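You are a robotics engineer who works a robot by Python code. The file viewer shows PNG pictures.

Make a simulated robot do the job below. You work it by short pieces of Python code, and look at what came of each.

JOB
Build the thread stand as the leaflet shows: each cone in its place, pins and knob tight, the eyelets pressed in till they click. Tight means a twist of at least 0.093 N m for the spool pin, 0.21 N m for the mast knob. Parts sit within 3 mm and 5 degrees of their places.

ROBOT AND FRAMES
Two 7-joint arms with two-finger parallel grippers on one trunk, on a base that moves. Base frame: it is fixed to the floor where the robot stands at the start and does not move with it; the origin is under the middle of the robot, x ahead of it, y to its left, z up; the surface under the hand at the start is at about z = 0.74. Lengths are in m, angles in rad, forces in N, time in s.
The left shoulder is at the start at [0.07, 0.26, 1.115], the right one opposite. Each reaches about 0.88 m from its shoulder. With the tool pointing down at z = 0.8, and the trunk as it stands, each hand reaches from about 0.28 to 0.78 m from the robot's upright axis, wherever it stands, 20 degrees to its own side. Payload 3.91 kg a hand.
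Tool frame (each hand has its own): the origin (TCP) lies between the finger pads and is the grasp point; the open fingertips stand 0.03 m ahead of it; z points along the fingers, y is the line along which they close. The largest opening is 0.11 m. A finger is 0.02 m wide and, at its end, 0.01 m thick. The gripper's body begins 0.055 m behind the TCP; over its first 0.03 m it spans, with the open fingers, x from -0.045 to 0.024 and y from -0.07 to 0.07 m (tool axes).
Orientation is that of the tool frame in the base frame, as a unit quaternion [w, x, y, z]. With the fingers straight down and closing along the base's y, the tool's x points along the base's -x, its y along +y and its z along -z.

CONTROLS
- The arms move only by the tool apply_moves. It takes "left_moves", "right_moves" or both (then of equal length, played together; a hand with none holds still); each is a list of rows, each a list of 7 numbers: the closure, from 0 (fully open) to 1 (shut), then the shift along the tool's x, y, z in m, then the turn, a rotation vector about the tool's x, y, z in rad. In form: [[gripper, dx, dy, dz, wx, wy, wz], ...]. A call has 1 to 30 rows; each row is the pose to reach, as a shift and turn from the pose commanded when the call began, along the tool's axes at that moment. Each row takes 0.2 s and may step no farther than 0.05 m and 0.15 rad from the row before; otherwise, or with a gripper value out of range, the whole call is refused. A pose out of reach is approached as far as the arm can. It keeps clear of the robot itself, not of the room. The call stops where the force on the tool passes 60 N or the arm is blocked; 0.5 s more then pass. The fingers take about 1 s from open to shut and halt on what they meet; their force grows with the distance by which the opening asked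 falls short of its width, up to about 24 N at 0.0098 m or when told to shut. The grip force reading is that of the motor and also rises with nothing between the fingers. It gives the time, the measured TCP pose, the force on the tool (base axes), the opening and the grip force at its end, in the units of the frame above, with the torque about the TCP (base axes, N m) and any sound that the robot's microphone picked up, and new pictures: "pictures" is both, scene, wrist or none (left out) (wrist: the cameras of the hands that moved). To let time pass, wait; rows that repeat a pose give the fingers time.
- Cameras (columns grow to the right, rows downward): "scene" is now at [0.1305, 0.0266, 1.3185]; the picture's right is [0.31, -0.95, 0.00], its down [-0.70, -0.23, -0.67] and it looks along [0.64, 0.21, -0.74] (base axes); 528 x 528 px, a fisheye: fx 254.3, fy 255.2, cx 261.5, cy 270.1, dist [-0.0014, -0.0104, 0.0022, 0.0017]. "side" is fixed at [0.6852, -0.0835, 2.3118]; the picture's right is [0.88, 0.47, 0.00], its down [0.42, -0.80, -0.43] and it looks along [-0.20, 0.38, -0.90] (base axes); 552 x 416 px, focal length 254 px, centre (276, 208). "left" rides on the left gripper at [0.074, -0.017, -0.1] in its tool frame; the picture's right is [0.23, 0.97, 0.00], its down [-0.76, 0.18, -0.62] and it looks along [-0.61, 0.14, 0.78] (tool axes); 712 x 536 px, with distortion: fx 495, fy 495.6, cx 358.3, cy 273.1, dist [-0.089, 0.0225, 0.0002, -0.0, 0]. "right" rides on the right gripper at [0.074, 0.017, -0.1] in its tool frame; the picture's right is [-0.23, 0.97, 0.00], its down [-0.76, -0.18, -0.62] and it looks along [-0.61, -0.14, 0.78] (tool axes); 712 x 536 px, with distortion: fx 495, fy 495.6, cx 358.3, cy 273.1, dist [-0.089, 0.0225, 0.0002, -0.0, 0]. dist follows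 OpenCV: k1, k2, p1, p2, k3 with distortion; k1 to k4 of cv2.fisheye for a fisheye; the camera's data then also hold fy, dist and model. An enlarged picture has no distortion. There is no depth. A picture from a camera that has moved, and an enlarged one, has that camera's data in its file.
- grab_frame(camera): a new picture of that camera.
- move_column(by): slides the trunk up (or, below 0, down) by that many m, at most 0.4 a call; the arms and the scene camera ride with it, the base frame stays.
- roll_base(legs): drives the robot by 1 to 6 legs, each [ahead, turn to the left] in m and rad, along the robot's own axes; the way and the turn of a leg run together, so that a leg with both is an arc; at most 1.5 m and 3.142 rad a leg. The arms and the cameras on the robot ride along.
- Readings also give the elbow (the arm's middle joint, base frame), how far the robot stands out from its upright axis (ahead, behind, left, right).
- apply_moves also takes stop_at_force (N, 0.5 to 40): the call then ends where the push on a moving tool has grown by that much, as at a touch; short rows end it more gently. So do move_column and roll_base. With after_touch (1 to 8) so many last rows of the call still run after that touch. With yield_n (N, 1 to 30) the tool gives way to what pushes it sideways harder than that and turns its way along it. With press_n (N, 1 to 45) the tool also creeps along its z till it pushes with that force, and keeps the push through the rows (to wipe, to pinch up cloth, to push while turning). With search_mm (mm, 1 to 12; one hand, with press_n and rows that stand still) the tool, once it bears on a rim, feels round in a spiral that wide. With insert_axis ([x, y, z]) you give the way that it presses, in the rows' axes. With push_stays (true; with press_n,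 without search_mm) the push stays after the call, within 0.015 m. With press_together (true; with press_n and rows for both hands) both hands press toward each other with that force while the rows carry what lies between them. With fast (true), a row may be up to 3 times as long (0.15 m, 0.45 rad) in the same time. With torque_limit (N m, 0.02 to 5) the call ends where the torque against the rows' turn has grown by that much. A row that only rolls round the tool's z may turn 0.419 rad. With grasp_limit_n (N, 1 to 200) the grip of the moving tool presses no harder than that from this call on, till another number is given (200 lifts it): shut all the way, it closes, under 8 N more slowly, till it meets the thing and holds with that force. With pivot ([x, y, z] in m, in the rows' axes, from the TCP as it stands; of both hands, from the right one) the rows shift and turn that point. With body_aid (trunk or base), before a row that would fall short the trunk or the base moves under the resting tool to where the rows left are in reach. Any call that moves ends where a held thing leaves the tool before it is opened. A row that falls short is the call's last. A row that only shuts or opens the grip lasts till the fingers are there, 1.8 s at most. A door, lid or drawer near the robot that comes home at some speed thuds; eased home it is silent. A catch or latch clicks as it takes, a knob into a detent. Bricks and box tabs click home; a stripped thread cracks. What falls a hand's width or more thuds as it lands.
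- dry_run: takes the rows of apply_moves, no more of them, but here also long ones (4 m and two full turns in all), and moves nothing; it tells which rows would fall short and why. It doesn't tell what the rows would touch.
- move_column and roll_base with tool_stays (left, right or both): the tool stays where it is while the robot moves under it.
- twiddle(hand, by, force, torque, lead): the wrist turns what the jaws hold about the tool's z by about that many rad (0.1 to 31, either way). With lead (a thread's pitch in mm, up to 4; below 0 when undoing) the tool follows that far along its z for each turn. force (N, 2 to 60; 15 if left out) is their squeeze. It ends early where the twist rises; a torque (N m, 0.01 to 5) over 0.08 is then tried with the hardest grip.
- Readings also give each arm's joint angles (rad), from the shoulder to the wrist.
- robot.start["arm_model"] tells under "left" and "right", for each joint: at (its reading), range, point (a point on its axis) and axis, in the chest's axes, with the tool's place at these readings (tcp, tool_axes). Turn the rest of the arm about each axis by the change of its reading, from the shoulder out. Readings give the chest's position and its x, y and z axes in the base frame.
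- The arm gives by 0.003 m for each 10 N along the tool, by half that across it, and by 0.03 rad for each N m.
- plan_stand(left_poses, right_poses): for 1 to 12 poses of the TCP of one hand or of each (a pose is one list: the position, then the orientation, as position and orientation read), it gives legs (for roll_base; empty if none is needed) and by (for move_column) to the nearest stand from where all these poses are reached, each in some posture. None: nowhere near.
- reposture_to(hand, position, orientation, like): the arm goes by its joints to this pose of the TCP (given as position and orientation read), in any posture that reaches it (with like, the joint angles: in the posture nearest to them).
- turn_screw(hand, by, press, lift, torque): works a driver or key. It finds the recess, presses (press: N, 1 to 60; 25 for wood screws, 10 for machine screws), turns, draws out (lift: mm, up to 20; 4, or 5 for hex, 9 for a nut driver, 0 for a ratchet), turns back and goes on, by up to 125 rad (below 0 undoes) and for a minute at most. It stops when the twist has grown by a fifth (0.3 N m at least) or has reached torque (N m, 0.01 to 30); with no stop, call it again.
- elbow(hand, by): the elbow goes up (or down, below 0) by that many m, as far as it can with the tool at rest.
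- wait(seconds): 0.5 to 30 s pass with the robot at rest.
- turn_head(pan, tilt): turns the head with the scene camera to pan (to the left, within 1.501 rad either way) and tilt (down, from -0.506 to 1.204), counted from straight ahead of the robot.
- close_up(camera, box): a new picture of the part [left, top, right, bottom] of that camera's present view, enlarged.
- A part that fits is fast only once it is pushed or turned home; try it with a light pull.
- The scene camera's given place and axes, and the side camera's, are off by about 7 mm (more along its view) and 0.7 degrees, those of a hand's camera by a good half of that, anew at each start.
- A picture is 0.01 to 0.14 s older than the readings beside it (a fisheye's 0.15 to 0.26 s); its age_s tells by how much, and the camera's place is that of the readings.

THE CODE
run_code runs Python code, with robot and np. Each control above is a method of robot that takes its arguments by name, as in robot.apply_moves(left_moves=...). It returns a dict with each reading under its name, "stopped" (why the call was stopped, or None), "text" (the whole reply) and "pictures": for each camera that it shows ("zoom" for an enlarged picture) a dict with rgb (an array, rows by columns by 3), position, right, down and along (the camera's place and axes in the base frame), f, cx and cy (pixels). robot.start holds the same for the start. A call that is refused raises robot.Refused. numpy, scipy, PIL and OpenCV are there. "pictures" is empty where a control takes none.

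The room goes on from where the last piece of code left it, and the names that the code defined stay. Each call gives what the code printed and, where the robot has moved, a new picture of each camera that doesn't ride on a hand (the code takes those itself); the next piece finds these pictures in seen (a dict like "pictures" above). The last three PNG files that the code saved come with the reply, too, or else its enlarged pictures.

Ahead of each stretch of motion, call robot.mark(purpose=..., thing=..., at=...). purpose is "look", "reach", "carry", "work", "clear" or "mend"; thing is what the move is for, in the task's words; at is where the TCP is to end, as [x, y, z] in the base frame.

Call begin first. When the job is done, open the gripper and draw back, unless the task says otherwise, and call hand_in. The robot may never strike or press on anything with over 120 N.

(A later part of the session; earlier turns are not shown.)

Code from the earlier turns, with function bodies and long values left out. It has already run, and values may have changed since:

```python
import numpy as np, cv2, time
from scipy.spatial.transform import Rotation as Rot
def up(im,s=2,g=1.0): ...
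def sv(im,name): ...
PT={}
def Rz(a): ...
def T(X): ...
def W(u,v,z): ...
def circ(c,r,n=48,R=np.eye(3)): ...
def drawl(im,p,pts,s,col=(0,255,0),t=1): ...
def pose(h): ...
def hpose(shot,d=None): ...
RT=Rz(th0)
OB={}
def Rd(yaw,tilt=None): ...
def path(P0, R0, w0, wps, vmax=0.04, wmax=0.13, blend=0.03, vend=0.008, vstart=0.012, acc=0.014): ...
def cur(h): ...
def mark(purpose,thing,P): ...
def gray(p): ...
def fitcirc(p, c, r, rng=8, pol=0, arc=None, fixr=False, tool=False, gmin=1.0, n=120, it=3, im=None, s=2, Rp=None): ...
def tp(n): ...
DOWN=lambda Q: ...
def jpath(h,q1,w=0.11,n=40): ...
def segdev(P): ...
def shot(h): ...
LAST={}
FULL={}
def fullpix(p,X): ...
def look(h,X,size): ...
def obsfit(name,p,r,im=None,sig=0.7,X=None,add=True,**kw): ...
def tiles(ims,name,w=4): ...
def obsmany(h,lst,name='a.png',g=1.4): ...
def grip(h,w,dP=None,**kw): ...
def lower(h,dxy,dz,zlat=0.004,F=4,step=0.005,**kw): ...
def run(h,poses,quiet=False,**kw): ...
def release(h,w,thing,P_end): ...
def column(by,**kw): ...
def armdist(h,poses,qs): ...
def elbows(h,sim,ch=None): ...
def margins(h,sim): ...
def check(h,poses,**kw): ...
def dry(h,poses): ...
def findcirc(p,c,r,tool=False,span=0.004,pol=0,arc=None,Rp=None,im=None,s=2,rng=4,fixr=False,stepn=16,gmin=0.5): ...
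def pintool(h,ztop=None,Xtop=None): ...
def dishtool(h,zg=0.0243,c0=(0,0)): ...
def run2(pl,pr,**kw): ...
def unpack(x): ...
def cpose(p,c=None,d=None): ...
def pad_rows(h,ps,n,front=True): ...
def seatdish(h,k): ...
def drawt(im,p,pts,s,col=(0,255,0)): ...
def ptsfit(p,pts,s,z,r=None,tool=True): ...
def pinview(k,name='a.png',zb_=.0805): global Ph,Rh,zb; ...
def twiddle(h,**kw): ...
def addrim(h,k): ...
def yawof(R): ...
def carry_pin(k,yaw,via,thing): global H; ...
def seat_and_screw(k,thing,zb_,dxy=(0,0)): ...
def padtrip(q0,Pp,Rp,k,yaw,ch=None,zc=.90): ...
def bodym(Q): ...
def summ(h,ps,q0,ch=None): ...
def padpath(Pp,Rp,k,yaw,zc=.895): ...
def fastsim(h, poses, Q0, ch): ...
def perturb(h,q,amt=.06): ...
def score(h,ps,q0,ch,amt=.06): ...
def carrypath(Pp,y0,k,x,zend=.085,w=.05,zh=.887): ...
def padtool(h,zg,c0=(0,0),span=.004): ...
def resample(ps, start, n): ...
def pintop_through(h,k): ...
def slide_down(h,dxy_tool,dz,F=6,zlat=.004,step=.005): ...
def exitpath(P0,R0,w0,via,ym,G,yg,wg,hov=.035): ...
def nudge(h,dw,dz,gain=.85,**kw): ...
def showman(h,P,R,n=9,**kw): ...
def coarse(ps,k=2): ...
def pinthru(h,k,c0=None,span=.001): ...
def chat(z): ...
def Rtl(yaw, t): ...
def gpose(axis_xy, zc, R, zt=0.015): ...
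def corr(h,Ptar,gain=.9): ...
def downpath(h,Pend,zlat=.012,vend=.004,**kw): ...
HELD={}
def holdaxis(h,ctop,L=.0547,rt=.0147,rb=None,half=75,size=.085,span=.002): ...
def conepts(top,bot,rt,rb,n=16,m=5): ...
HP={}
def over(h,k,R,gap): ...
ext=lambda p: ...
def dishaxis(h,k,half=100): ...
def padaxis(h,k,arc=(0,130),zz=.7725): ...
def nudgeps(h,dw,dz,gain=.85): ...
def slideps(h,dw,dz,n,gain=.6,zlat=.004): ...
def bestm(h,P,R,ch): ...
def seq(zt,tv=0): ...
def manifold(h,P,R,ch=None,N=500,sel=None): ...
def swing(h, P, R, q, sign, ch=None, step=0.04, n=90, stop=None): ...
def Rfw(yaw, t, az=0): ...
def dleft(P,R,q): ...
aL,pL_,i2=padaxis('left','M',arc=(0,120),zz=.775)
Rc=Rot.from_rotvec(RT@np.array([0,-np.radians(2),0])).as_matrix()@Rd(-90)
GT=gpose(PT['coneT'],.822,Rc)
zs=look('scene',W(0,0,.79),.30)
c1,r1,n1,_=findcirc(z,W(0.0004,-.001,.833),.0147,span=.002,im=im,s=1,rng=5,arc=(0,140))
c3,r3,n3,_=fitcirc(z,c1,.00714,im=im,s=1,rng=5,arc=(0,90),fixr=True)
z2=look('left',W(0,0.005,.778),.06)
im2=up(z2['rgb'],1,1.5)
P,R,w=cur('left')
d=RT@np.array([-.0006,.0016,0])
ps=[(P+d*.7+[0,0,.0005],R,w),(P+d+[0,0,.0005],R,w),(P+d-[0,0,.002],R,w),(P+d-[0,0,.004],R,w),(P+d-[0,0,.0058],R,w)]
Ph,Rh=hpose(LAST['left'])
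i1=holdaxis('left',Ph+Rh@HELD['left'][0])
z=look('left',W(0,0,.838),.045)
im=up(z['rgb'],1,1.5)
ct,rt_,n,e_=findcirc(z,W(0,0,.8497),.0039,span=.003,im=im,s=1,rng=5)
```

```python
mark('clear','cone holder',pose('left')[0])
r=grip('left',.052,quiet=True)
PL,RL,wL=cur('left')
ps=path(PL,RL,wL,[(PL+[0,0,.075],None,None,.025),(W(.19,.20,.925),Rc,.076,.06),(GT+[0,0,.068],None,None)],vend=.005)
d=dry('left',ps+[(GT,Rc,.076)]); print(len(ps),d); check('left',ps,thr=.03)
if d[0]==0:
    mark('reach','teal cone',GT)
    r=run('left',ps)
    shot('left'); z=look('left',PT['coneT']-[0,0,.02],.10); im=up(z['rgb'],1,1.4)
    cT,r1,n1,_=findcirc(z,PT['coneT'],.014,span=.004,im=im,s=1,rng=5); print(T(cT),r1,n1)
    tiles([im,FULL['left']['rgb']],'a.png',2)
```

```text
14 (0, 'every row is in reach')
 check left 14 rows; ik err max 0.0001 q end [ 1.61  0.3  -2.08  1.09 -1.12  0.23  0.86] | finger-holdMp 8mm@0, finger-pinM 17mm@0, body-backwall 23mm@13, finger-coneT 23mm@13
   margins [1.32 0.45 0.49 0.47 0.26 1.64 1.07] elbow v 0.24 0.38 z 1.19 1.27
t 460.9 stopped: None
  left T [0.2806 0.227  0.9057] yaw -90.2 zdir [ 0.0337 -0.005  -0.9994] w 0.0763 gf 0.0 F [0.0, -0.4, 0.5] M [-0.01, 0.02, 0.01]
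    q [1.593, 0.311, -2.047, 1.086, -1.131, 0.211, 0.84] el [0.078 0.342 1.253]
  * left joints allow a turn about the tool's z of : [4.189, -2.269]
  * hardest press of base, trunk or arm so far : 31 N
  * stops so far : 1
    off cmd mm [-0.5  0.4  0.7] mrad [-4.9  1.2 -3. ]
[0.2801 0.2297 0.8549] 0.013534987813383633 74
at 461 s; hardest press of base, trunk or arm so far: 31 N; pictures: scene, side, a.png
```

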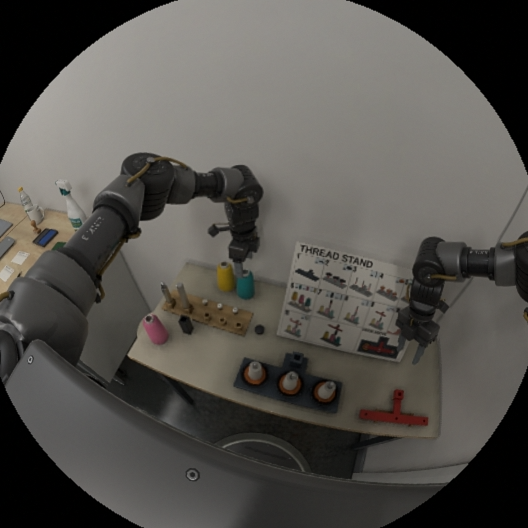

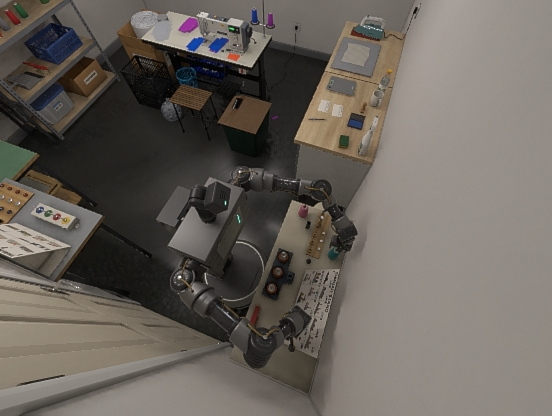

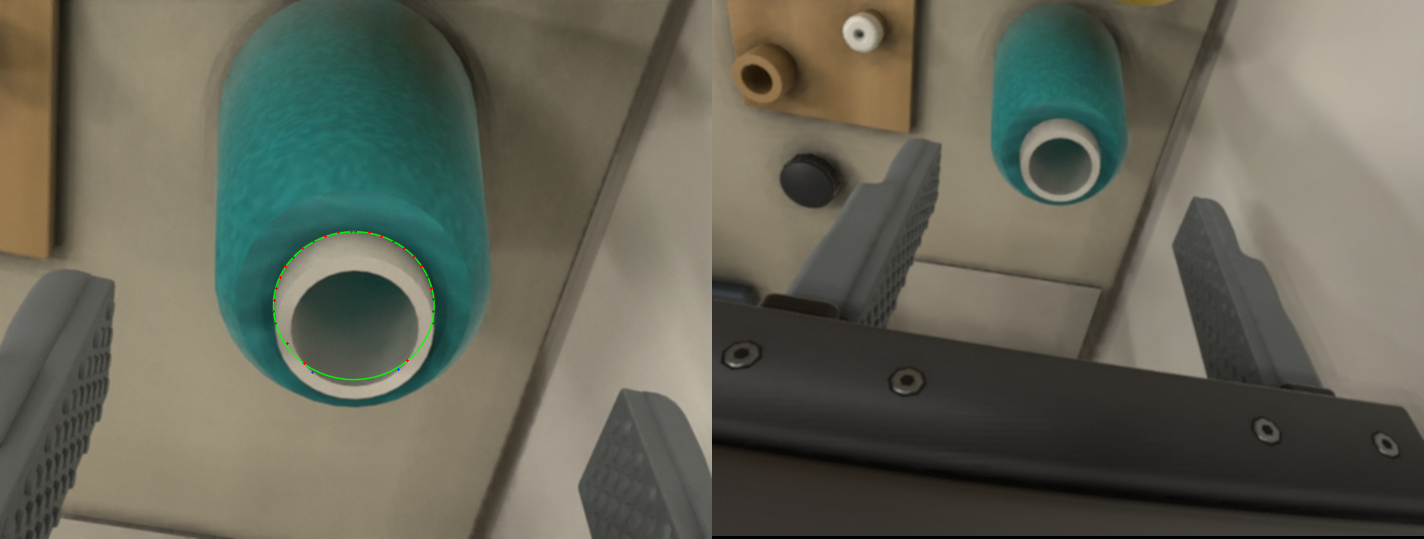

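```python
def conetop(h,c0,size=.10,span=.004,draw=True):
    z=look(h,c0-[0,0,.02],size); im=up(z['rgb'],1,1.4)
    c,r1,n1,_=findcirc(z,c0,.0107,span=span,im=im,s=1,rng=4); print('bore',T(c),'r %.2f'%(r1*1e3),n1)
    return c,r1,z,im
cT,r1,z,im=conetop('left',PT['coneT'],.13)
for dz,rr in ((.007,.0135),(.009,.019),(.02,.025),(.05,.028),(.1,.0335),(.115,.0335)): drawl(im,z,circ(cT-[0,0,dz],rr),1,(255,255,0))
sv(im,'a.png')
```

```text
bore [0.2811 0.2259 0.8549] r 10.88 120
at 461 s; hardest press of base, trunk or arm so far: 31 N; pictures: a.png
```

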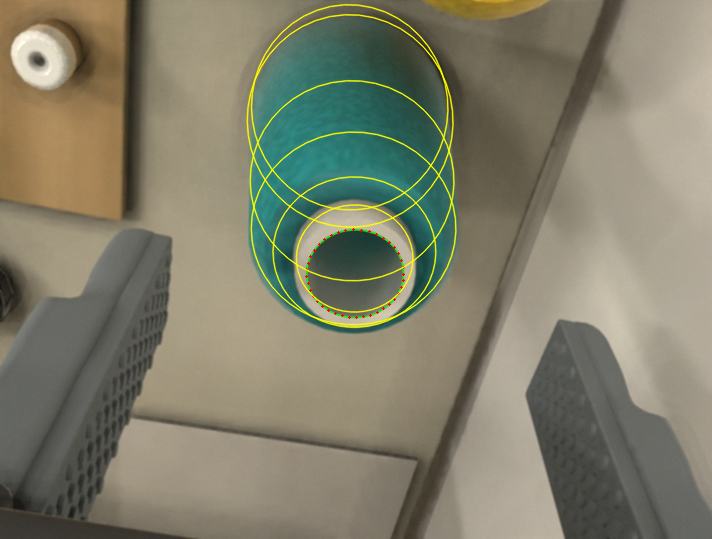

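```python
def pickcone(nm,c):
    Ph,Rh=hpose(LAST['left']); e=corr('left',gpose(c,.822,Rh),.85); ps=downpath('left',e,zlat=.02)
    d=dry('left',ps); assert d[0]==0,d
    run('left',ps)
    shot('left'); c,r1,z,im=conetop('left',c); Ph,Rh=hpose(LAST['left']); a=Rh.T@(np.array([*c[:2],.815])-Ph); print('axis in tool',a)
    assert abs(a[0])<.005 and abs(a[1])<.005
    grip('left',.043); shot('left'); c,r1,z,im2=conetop('left',c); Ph,Rh=hpose(LAST['left'])
    t_=Rh.T@(c-Ph); HELD['left']=(t_,t_-Rh.T@[0,0,.115]); HP['left']=conepts(*HELD['left'],.024,.0335); OB.pop(nm,None); print(HELD['left'])
    tiles([im2,FULL['left']['rgb']],'a.png',2)
pickcone('coneT',cT)
PL,RL,wL=cur('left'); HT=over('left','R',RL,.010)+RT@[.003,-.002,0]
ps=path(PL,RL,wL,[(PL+RT@[-.005,0,.06],None,None,.04),(W(.15,.12,.955),None,None,.06),(W(.055,-.06,HT[2]+.012),None,None,.03),(HT+[0,0,.008],None,None,.008),(HT,None,None)],vend=.005)
d=dry('left',ext(ps)); print(len(ps),d); check('left',ps,held=HP['left'],thr=.03)
```

```text
t 462.1 stopped: None
  left T [0.2764 0.227  0.8378] yaw -90.1 zdir [ 0.035  -0.0065 -0.9994] w 0.0763 gf 0.1 F [0.3, -0.7, -0.5] M [0.01, 0.02, 0.01]
    q [1.466, 0.272, -2.068, 0.97, -1.044, 0.18, 0.794] el [0.075 0.327 1.207]
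  * left joints allow a turn about the tool's z of : [4.014, -2.618]
  * hardest press of base, trunk or arm so far : 31 N
  * stops so far : 1
    off cmd mm [-4.4  1.5  1.2] mrad [-6.5 -0.1 -1.5]
bore [0.281  0.2257 0.8549] r 10.89 110
axis in tool [-0.0014  0.0026  0.0227]
t 463.4 stopped: None
  left T [0.2769 0.2269 0.8378] yaw -90.1 zdir [ 0.0322 -0.0063 -0.9995] w 0.0501 gf 14.6 F [-0.4, -0.8, -0.2] M [-0.04, 0.04, -0.01]
    q [1.492, 0.269, -2.122, 0.991, -1.011, 0.213, 0.829] el [0.08  0.326 1.209]
  * left joints allow a turn about the tool's z of : [4.014, -2.618]
  * hardest press of base, trunk or arm so far : 31 N
  * stops so far : 1
    off cmd mm [-3.9  1.3  1.2] mrad [-6.3  2.7 -1.5]
bore [0.2792 0.2267 0.8549] r 10.77 114
(array([-0.0008,  0.0017, -0.018 ]), array([-0.0002, -0.0021,  0.097 ]))
15 (0, 'every row is in reach')
 check left 15 rows; ik err max 0.0001 q end [ 1.66 -0.28 -1.78  1.73 -1.34  0.01  2.03] | held-coneY 14mm@0, held-table 19mm@0, held-pinR 20mm@12, body-backwall 25mm@0
   margins [1.28 0.12 0.45 0.72 0.12 1.79 0.97] elbow v 0.12 0.35 z 1.22 1.29
at 463 s; hardest press of base, trunk or arm so far: 31 N; pictures: scene, side, a.png
```

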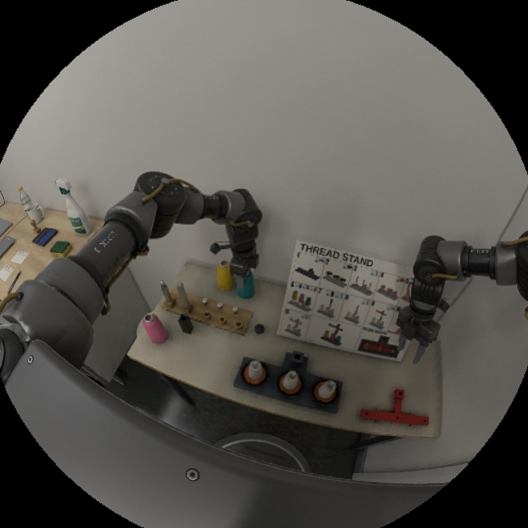

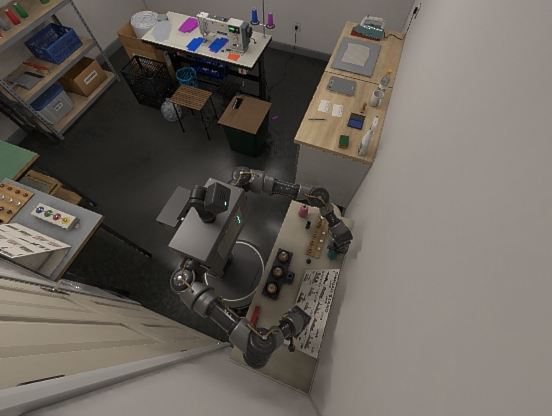

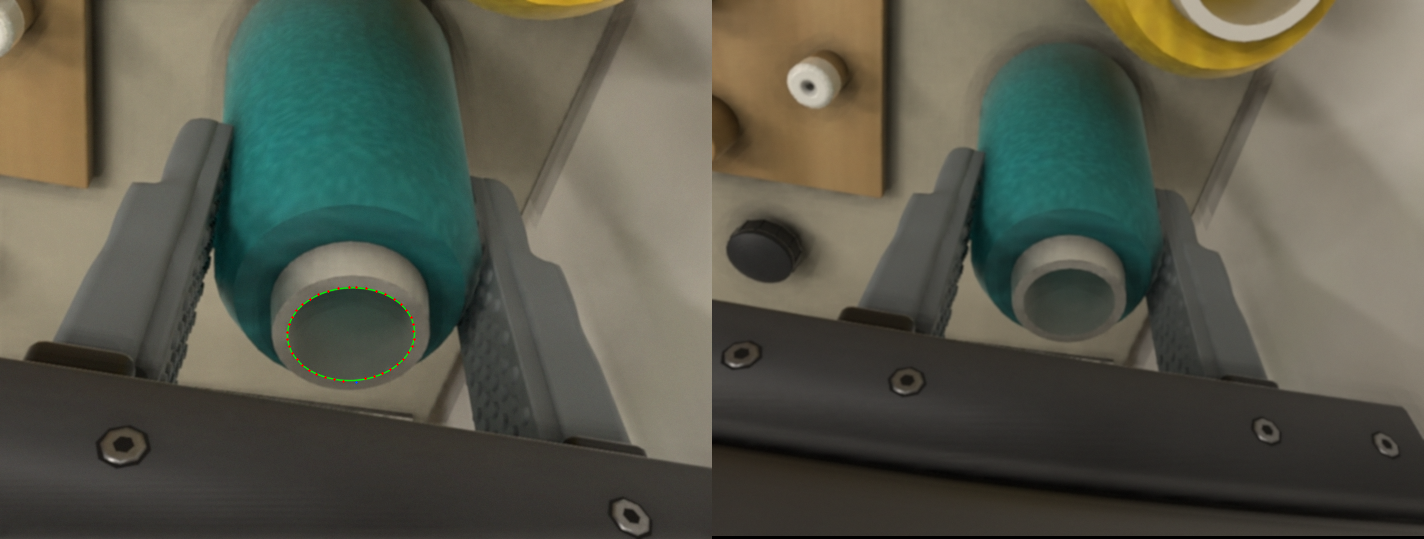

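```python
def coneaxis(h='left',L=.106,rb=.032):
    Ph,Rh=hpose(LAST[h]); c0=Ph+Rh@HELD[h][0]
    z=look(h,c0-[0,0,.045],.16); im=up(z['rgb'],1,1.5); o=cpose(z)[0]
    c,r1,n1,_=findcirc(z,c0,.0108,span=.003,im=im,s=1,rng=4); c=o+(c-o)*.0108/r1
    b,r2,n2,_=findcirc(z,c-[0,0,L],rb,span=.004,arc=(0,70),fixr=True,im=im,s=1,rng=4)
    print('cone top',T(c),'r %.2f'%(r1*1e3),'bottom',T(b),n2,'d',(RT.T@(b-c)*1e3).round(1)); return c,b,im
c,b,i0=coneaxis()
ps=[(p,R,.039) for p,R,w in ps]
mark('carry','teal cone',HT-[0,0,.085])
r=run('left',ps)
shot('left'); c,b,i1=coneaxis(); tiles([i0,i1],'a.png',2); sv(FULL['left']['rgb'],'l.png')
```

```text
cone top [0.2794 0.2263 0.8545] r 10.75 bottom [0.2794 0.2257 0.7485] 57 d [   0.1   -0.6 -106. ]
t 466.7 stopped: None
  left T [-0.0023 -0.0996  0.9584] yaw -90.1 zdir [ 0.0352 -0.0037 -0.9994] w 0.0501 gf 23.1 F [0.4, -0.4, 0.1] M [-0.03, -0.04, 0.04]
    q [1.724, -0.295, -1.852, 1.766, -1.237, 0.051, 2.068] el [0.056 0.112 1.304]
  * left joints allow a turn about the tool's z of : [2.793, -0.873]
  * hardest press of base, trunk or arm so far : 31 N
  * stops so far : 1
    off cmd mm [-3.8  1.1  1.7] mrad [-3.6 -0.3 -1.5]
cone top [-0.0015 -0.1006  0.9758] r 10.73 bottom [-0.0013 -0.1009  0.8698] 60 d [   0.2   -0.3 -106. ]
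at 467 s; hardest press of base, trunk or arm so far: 31 N; pictures: scene, side, a.png, l.png
```

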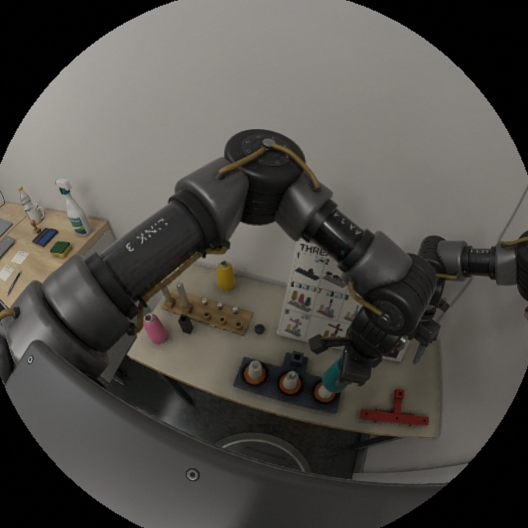

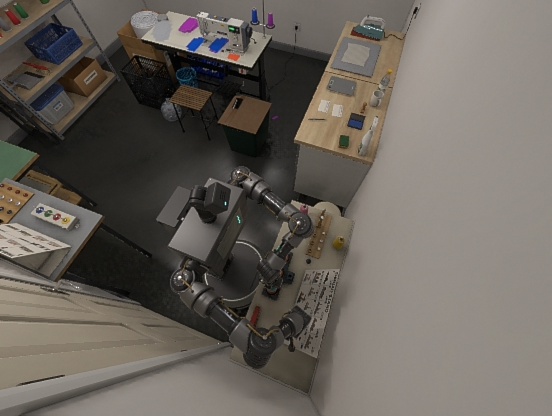

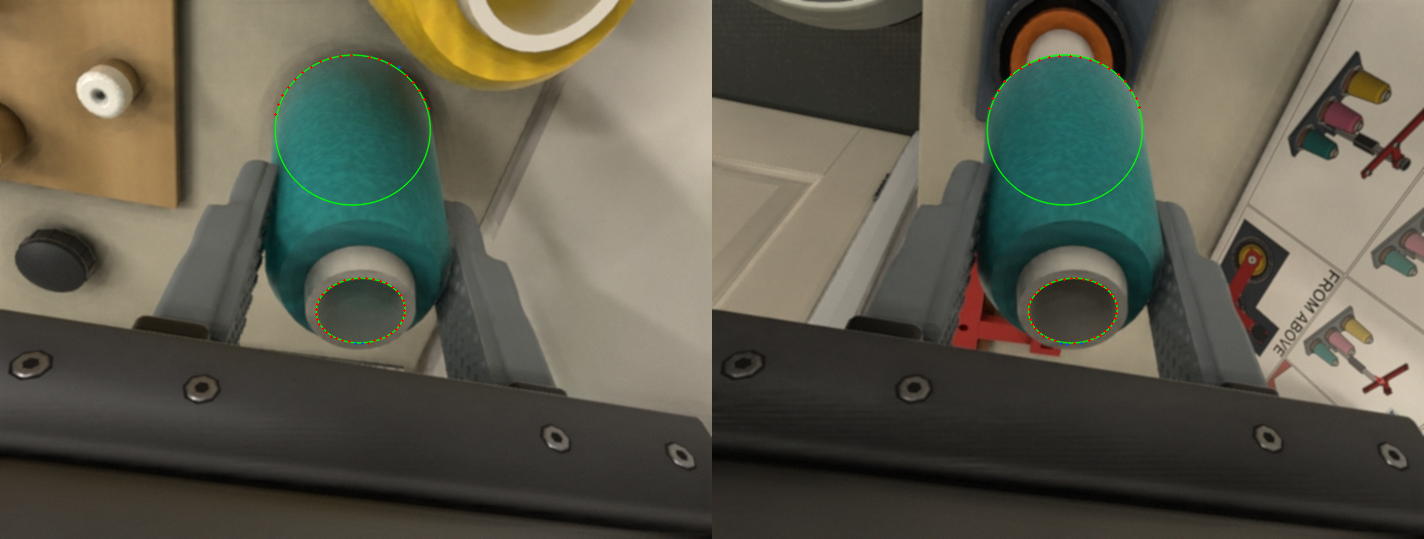

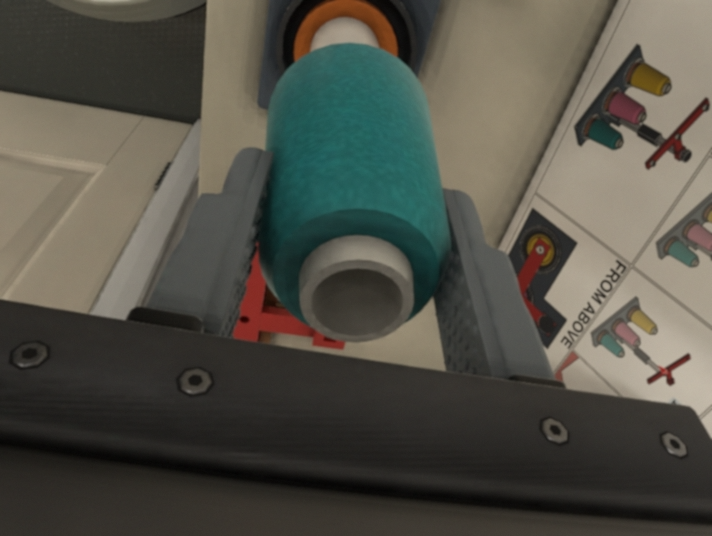

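```python
def holderaxis(k,h='left'):
    cp=PT['rim'+k].copy(); cp[2]=.7742
    z=look(h,cp,.11); im=up(z['rgb'],1,1.6)
    c1,r1,n1,_=findcirc(z,cp,.019,span=.004,arc=(0,70),im=im,s=1,rng=3,fixr=True)
    c2,r2,n2,_=findcirc(z,c1,.029,span=.002,arc=(0,80),im=im,s=1,rng=3,fixr=True)
    print('holder base',T(c1),n1,'pad',T(c2),n2,'map',tp('rim'+k)); return c1,im
a,im=holderaxis('R'); sv(im,'a.png'); e=a-c; print((RT.T@e*1e3).round(1))
if np.linalg.norm(e[:2])<.005:
    dz=c[2]-.115-.7742+.002
    ps=slideps('left',e,dz,15,gain=.85,zlat=.008); d=dry('left',ps); print(dz,d)
    if d[0]==0:
        r=run('left',ps,stop_at_force=6)
        shot('left'); c,b,i1=coneaxis(); tiles([im,i1],'a.png',2)
```

```text
holder base [-0.0024 -0.0995  0.7742] 60 pad [-0.0015 -0.1006  0.7742] 60 map [-0.0001 -0.0989  0.7694]
[  -0.9    1.1 -201.6]
0.08859474760813169 (0, 'every row is in reach')
t 471.2 stopped: stopped in row 17 (left hand): the force on the tool changed by as much as was asked; the commanded pose now lies on the row's line, as far along as the tool got
  left T [-0.0026 -0.0989  0.8717] yaw -90.1 zdir [ 0.0339 -0.0022 -0.9994] w 0.0501 gf 22.9 F [-1.2, 0.4, 0.9] M [0.0, 0.01, -0.01]
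    q [1.559, -0.33, -2.012, 1.646, -1.147, -0.075, 1.986] el [0.053 0.103 1.242]
  * left joints allow a turn about the tool's z of : [5.061, -1.047]
  * hardest press of base, trunk or arm so far : 31 N
  * stops so far : 1
    off cmd mm [-3.3  0.9  3.6] mrad [-2.1  1.  -1.4]
cone top [-0.001  -0.1004  0.8892] r 10.74 bottom [-0.0012 -0.1004  0.7832] 58 d [  -0.2    0.  -106. ]
at 471 s; hardest press of base, trunk or arm so far: 31 N; pictures: scene, side, a.png
```

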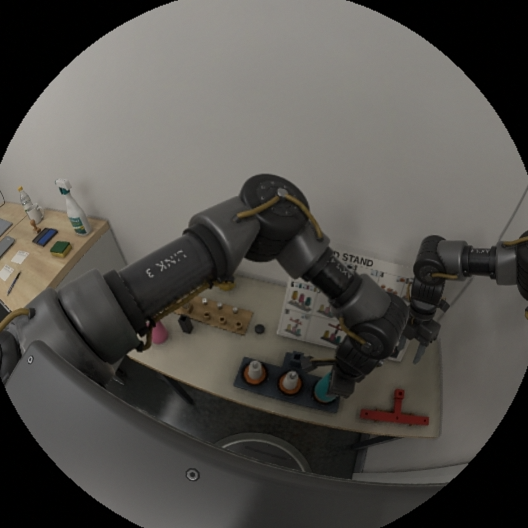

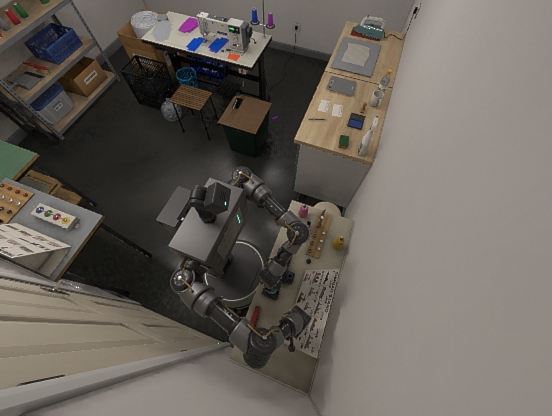

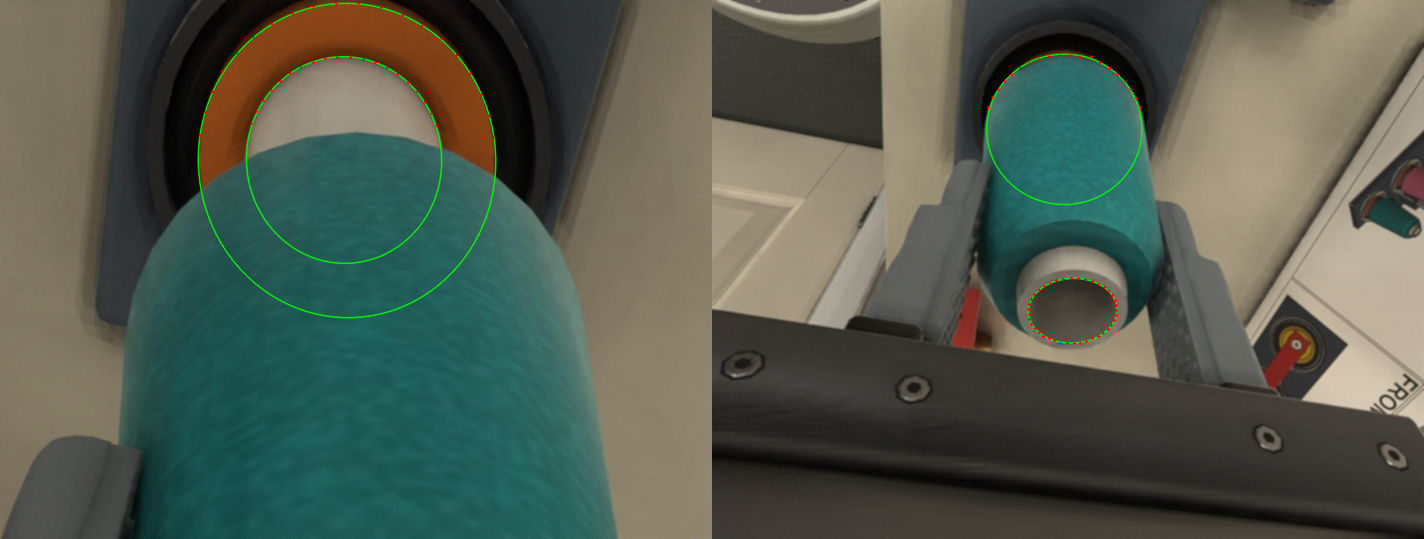

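```python
def release_cone(k):
    mark('clear','cone',pose('left')[0]); grip('left',.072,quiet=True)
    shot('left'); c,b,i1=coneaxis(); OB['cone'+k+'p']=('cyl',*tp('top'+k)[:2],.774,.8895,.034,.025); return i1
i0=release_cone('R')
PL,RL,wL=cur('left'); Rp_=Rd(-90); GP=gpose(PT['coneP'],.822,Rp_)
ps=path(PL,RL,wL,[(PL+RT@[0,.02,.062],None,None,.03),(W(.02,.36,.93),Rp_,.076,.06),(GP+[0,0,.068],None,None)],vend=.005,vmax=.045)
d=dry('left',ps+[(GP,Rp_,.076)]); print(len(ps),d); check('left',ps+[(GP,Rp_,.076)],thr=.03)
sv(i0,'a.png')
```

```text
cone top [-0.0003 -0.1     0.8896] r 10.77 bottom [-0.0004 -0.1004  0.7836] 59 d [  -0.    -0.4 -106. ]
16 (0, 'every row is in reach')
 check left 17 rows; ik err max 0.0001 q end [ 1.59  1.12 -2.24  1.99 -0.96 -0.24  0.8 ] | finger-coneRp 7mm@0, finger-coneP 9mm@16, finger-pinR 29mm@0
   margins [1.18 0.09 0.32 0.17 0.26 1.77 0.93] elbow v 0.11 0.59 z 1.24 1.29
at 472 s; hardest press of base, trunk or arm so far: 31 N; pictures: scene, side, a.png
```

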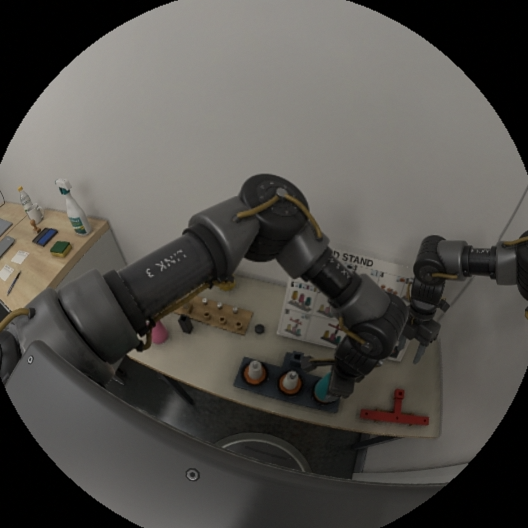

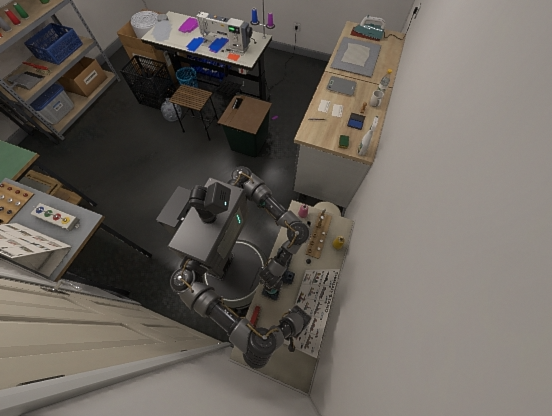

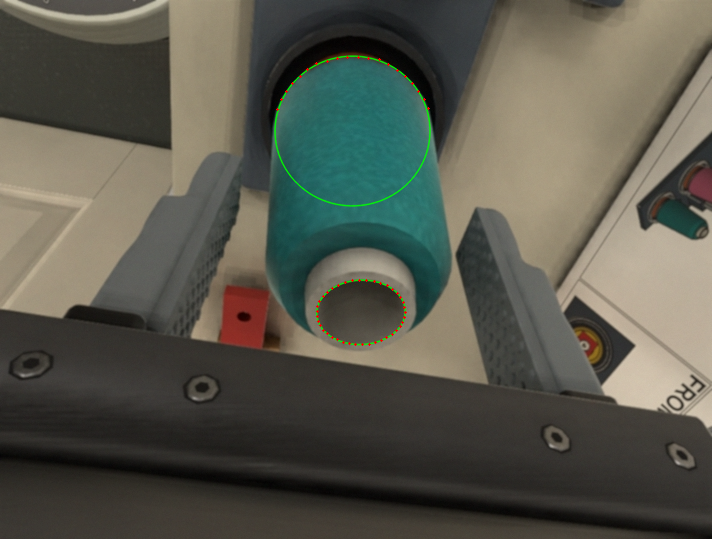

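```python
mark('reach','pink cone',GP)
r=run('left',ps)
shot('left'); cP,r1,z,im=conetop('left',PT['coneP'])
def pickcone(nm,c):
    Ph,Rh=hpose(LAST['left']); e=corr('left',gpose(c,.822,Rh),.85); ps=downpath('left',e,zlat=.02)
    d=dry('left',ps); assert d[0]==0,d
    run('left',ps)
    shot('left'); c,r1,z,im=conetop('left',c); Ph,Rh=hpose(LAST['left']); a=Rh.T@(np.array([*c[:2],.815])-Ph); print('axis in tool',a)
    assert abs(a[0])<.005 and abs(a[1])<.005
    grip('left',.039); shot('left'); c,r1,z,im2=conetop('left',c); Ph,Rh=hpose(LAST['left'])
    t_=Rh.T@(c-Ph); HELD['left']=(t_,t_-Rh.T@[0,0,.115]); HP['left']=conepts(*HELD['left'],.024,.0335); OB.pop(nm,None); print(HELD['left'])
    c,b,i0=coneaxis(); tiles([i0,FULL['left']['rgb']],'a.png',2)
assert abs(r1-.0108)<.0005
pickcone('coneP',cP)
PL,RL,wL=cur('left'); HT=over('left','M',RL,.010)+RT@[.003,-.002,0]
ps=path(PL,RL,wL,[(PL+RT@[-.005,-.01,.07],None,None,.04),(W(.012,.2,HT[2]+.014),None,None,.06),(HT+[0,0,.012],None,None,.012),(HT,None,None)],vend=.005)
d=dry('left',ext(ps)); print(len(ps),d); check('left',ps,held=HP['left'],thr=.03)
```

```text
t 475.7 stopped: None
  left T [0.015  0.4311 0.9052] yaw -90.2 zdir [ 0.0025 -0.0058 -1.    ] w 0.0755 gf 0.1 F [-0.1, 0.2, 1.6] M [0.02, -0.02, 0.0]
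    q [1.768, 1.192, -2.19, 2.121, -1.152, -0.157, 0.885] el [-0.124  0.597  1.269]
  * left joints allow a turn about the tool's z of : [3.84, -2.094]
  * hardest press of base, trunk or arm so far : 31 N
  * stops so far : 1
    off cmd mm [-4.1 -2.6  0.2] mrad [-5.8 -2.5 -4.2]
bore [0.0181 0.4313 0.855 ] r 10.87 120
t 477.4 stopped: None
  left T [0.0174 0.432  0.8361] yaw -90.2 zdir [-0.0004 -0.0056 -1.    ] w 0.0755 gf 0.1 F [0.5, 0.3, -1.2] M [0.0, -0.03, -0.02]
    q [1.52, 1.141, -2.135, 1.984, -1.005, -0.25, 0.789] el [-0.106  0.584  1.229]
  * left joints allow a turn about the tool's z of : [3.84, -2.094]
  * hardest press of base, trunk or arm so far : 31 N
  * stops so far : 1
    off cmd mm [-4.1 -1.1 -0.3] mrad [-5.6  0.4 -4.2]
bore [0.018  0.4321 0.855 ] r 10.87 113
axis in tool [ 0.0003 -0.0002  0.0213]
t 478.2 stopped: None
  left T [0.0175 0.4321 0.8359] yaw -90.2 zdir [-0.0004 -0.0056 -1.    ] w 0.0521 gf 23.8 F [0.6, -1.0, -0.2] M [-0.01, -0.02, 0.01]
    q [1.518, 1.141, -2.135, 1.983, -1.005, -0.25, 0.787] el [-0.106  0.584  1.229]
  * left joints allow a turn about the tool's z of : [3.84, -2.094]
  * hardest press of base, trunk or arm so far : 31 N
  * stops so far : 1
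    off cmd mm [-4.  -1.  -0.5] mrad [-5.6  0.4 -4.2]
bore [0.0185 0.432  0.855 ] r 10.91 110
(array([-0.0001,  0.0003, -0.0188]), array([0.0006, 0.0002, 0.0962]))
cone top [0.0184 0.4325 0.8555] r 10.87 bottom [0.0184 0.4315 0.7495] 60 d [  -0.   -1. -106.]
16 (0, 'every row is in reach')
 check left 16 rows; ik err max 0.0001 q end [ 1.71 -0.04 -1.86  2.03 -1.25 -0.    2.07] | held-table 17mm@0, held-pinM 22mm@12, held-sleeve 22mm@3, held-pinL 23mm@11
   margins [1.21 0.36 0.44 0.14 0.2  1.78 0.93] elbow v 0.21 0.59 z 1.24 1.31
at 478 s; hardest press of base, trunk or arm so far: 31 N; pictures: scene, side, a.png
```

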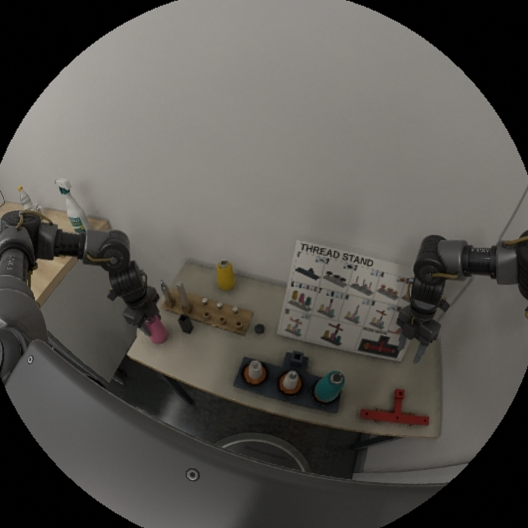

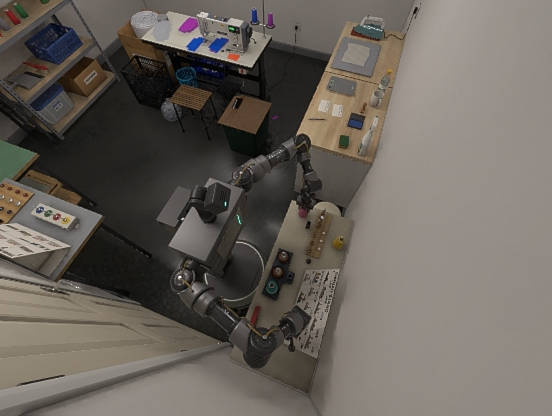

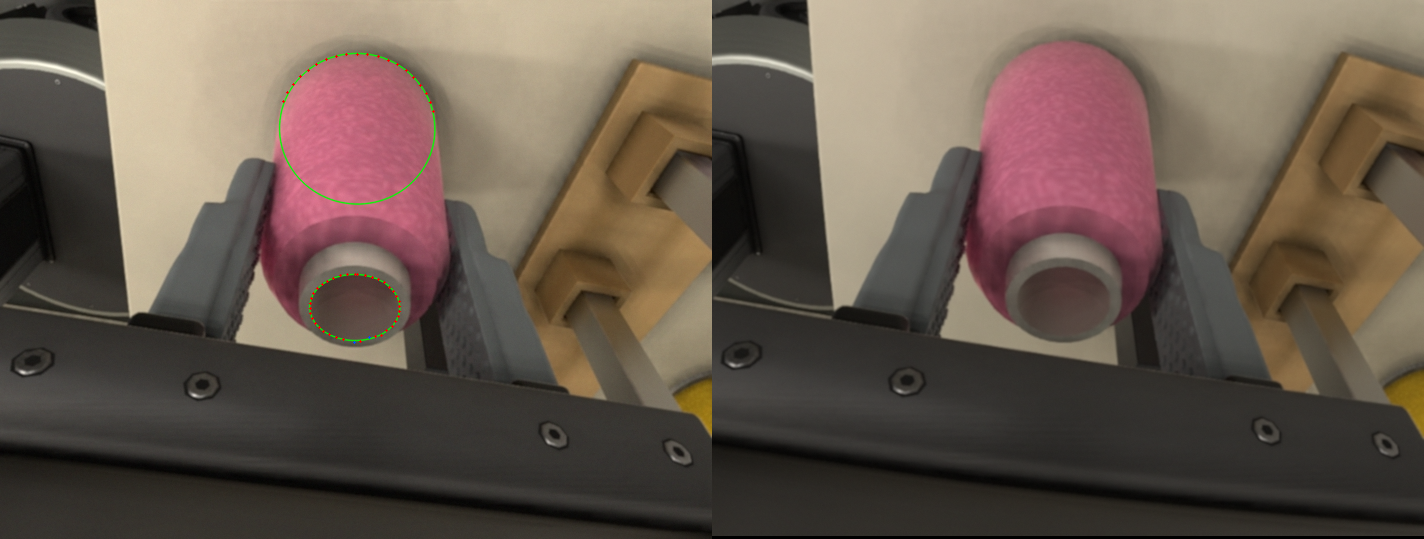

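```python
def placecone(k,ps,name):
    mark('carry',name,ps[-1][0]-[0,0,.086])
    run('left',ps)
    shot('left'); c,b,i1=coneaxis(); a,im=holderaxis(k); e=a-(b*.5+c*.5); print((RT.T@e*1e3).round(1))
    tiles([im,i1],'a.png',2)
    assert np.linalg.norm(e[:2])<.006 and np.linalg.norm((b-c)[:2])<.003
    dz=c[2]-.115-.7742+.002
    p=slideps('left',e,dz,15,gain=.85,zlat=.008); d=dry('left',p); assert d[0]==0,d
    run('left',p,stop_at_force=6)
    shot('left'); c,b,i1=coneaxis(); tiles([im,i1],'a.png',2)
placecone('M',ps,'pink cone')
```

```text
t 482.5 stopped: None
  left T [-0.0025 -0.0011  0.957 ] yaw -90.2 zdir [ 0.0068 -0.0047 -1.    ] w 0.0521 gf 24.5 F [-0.2, -0.6, -1.0] M [0.0, -0.02, 0.06]
    q [1.733, -0.051, -1.894, 2.056, -1.203, -0.012, 2.093] el [0.08  0.202 1.307]
  * left joints allow a turn about the tool's z of : [5.061, -0.873]
  * hardest press of base, trunk or arm so far : 31 N
  * stops so far : 1
    off cmd mm [-5.   0.4  1.1] mrad [-4.7 -6.8 -2.9]
cone top [-0.0013 -0.0008  0.9757] r 10.84 bottom [-0.001  -0.0013  0.8697] 57 d [   0.3   -0.5 -106. ]
holder base [-0.0007 -0.0001  0.7742] 60 pad [-0.001  -0.0021  0.7742] 60 map [-0.0002  0.0011  0.7694]
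[   0.5    0.9 -148.5]
t 486.9 stopped: stopped in row 17 (left hand): the force on the tool changed by as much as was asked; the commanded pose now lies on the row's line, as far along as the tool got
  left T [0.0005 0.0021 0.8701] yaw -90.2 zdir [ 0.0068 -0.0047 -1.    ] w 0.0521 gf 24.1 F [0.6, 0.6, 0.1] M [-0.01, -0.04, 0.0]
    q [1.553, -0.07, -2.032, 1.925, -1.14, -0.175, 1.977] el [0.083 0.2   1.235]
  * left joints allow a turn about the tool's z of : [5.061, -1.047]
  * hardest press of base, trunk or arm so far : 31 N
  * stops so far : 1
    off cmd mm [-2.3  2.8  2.7] mrad [-4.7 -6.8 -2.9]
cone top [0.0006 0.0025 0.8893] r 10.84 bottom [0.0008 0.002  0.7833] 60 d [   0.2   -0.4 -106. ]
at 487 s; hardest press of base, trunk or arm so far: 31 N; pictures: scene, side, a.png
```

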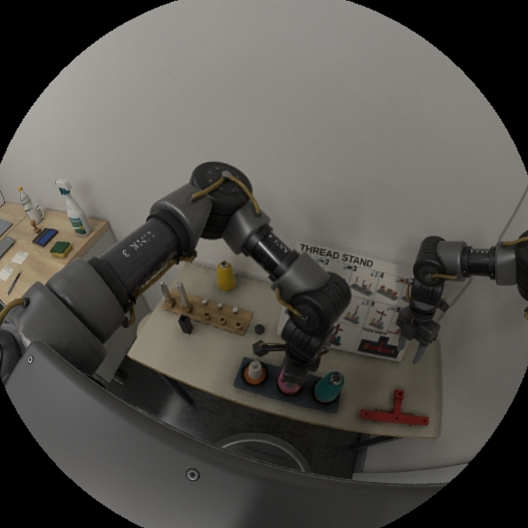

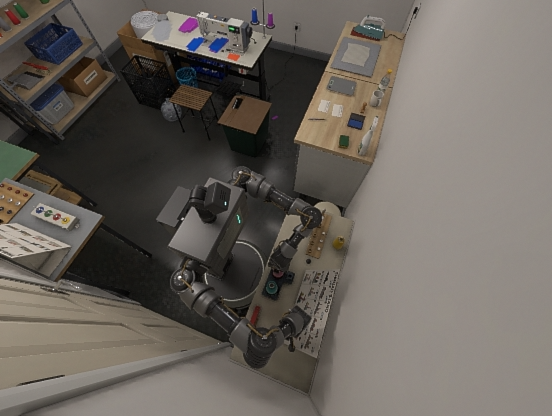

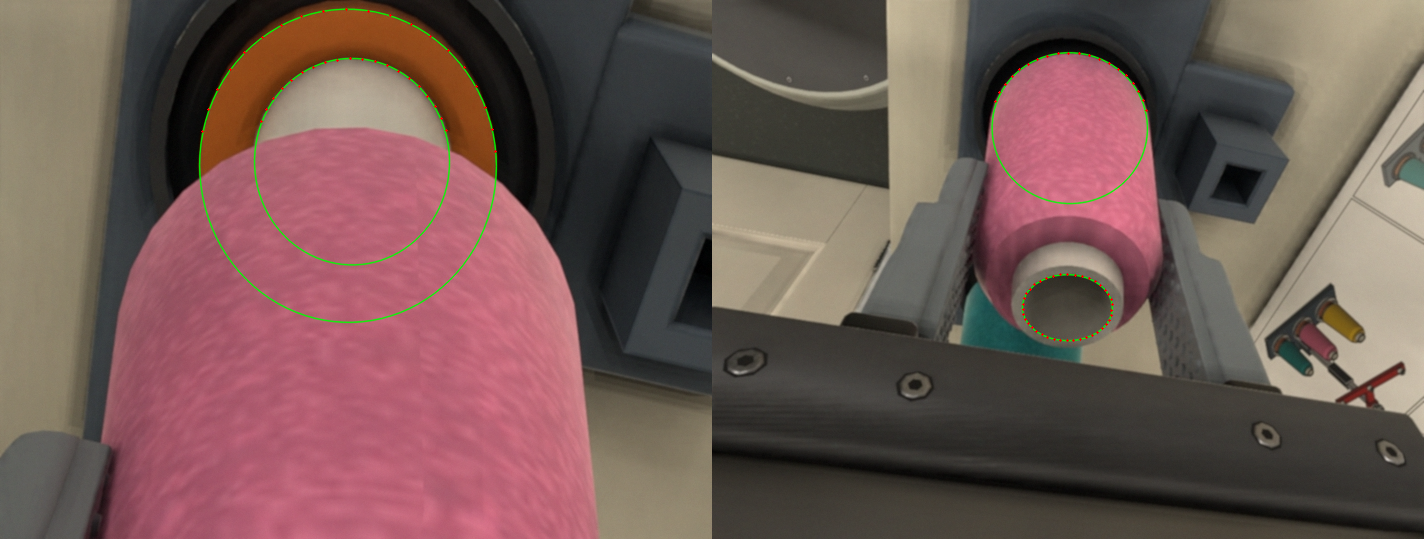

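```python
i0=release_cone('M')
def sq(c,s,yaw=0):
    a=np.radians(yaw); Rq=RT@Rz(a); h=s/2
    return np.array([np.asarray(c)+Rq@np.array([x,y,0]) for x,y in ((h,h),(-h,h),(-h,-h),(h,-h),(h,h))])
SK=np.mean([PT[k] for k in ('sk_bl','sk_br','sk_fl','sk_fr')],0); print(T(SK))
z=look('left',SK,.06); im=up(z['rgb'],1,2.2); zSK=z
drawl(im,z,sq(SK,.032),1); drawl(im,z,sq(SK,.0168),1,(255,255,0))
tiles([i0,im],'a.png',2)
PL,RL,wL=cur('left'); Ry=Rot.from_rotvec(RT@np.array([0,-np.radians(3),0])).as_matrix()@Rd(-90); GY=gpose(PT['coneY'],.822,Ry)
ps=path(PL,RL,wL,[(PL+RT@[0,.02,.07],None,None,.03),(W(.22,.26,.935),Ry,.074,.06),(GY+[0,0,.068],None,None)],vend=.005,vmax=.045)
d=dry('left',ps+[(GY,Ry,.074)]); print(len(ps),d); check('left',ps+[(GY,Ry,.074)],thr=.03)
if d[0]==0:
    mark('reach','yellow cone',GY)
    r=run('left',ps); shot('left'); cY,r1,z,im=conetop('left',PT['coneY']); sv(im,'b.png')
```

```text
cone top [0.0008 0.0027 0.8893] r 10.85 bottom [0.0007 0.0021 0.7833] 60 d [  -0.1   -0.6 -106. ]
[0.0747 0.0009 0.791 ]
14 (0, 'every row is in reach')
 check left 15 rows; ik err max 0.0000 q end [ 1.52  0.35 -2.26  0.95 -0.9   0.3   0.76] | finger-coneMp 5mm@0, finger-coneY 8mm@14, body-backwall 14mm@13, finger-backwall 27mm@13, finger-pinM 28mm@0, arm-backwall 36mm@13
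   margins [1.22 0.34 0.31 0.45 0.28 1.7  0.96] elbow v 0.2 0.41 z 1.22 1.3
t 490.7 stopped: None
  left T [0.2878 0.3059 0.9053] yaw -90.4 zdir [ 0.0564 -0.0038 -0.9984] w 0.0744 gf 0.0 F [-0.4, 0.2, 0.4] M [0.0, 0.03, 0.0]
    q [1.635, 0.428, -2.161, 1.094, -1.04, 0.265, 0.747] el [0.065 0.384 1.264]
  * left joints allow a turn about the tool's z of : [4.014, -2.443]
  * hardest press of base, trunk or arm so far : 31 N
  * stops so far : 1
    off cmd mm [-3.   1.8  0.3] mrad [-3.4 -4.1 -7.1]
bore [0.2911 0.3034 0.8549] r 10.81 120
at 491 s; hardest press of base, trunk or arm so far: 31 N; pictures: scene, side, a.png, b.png
```

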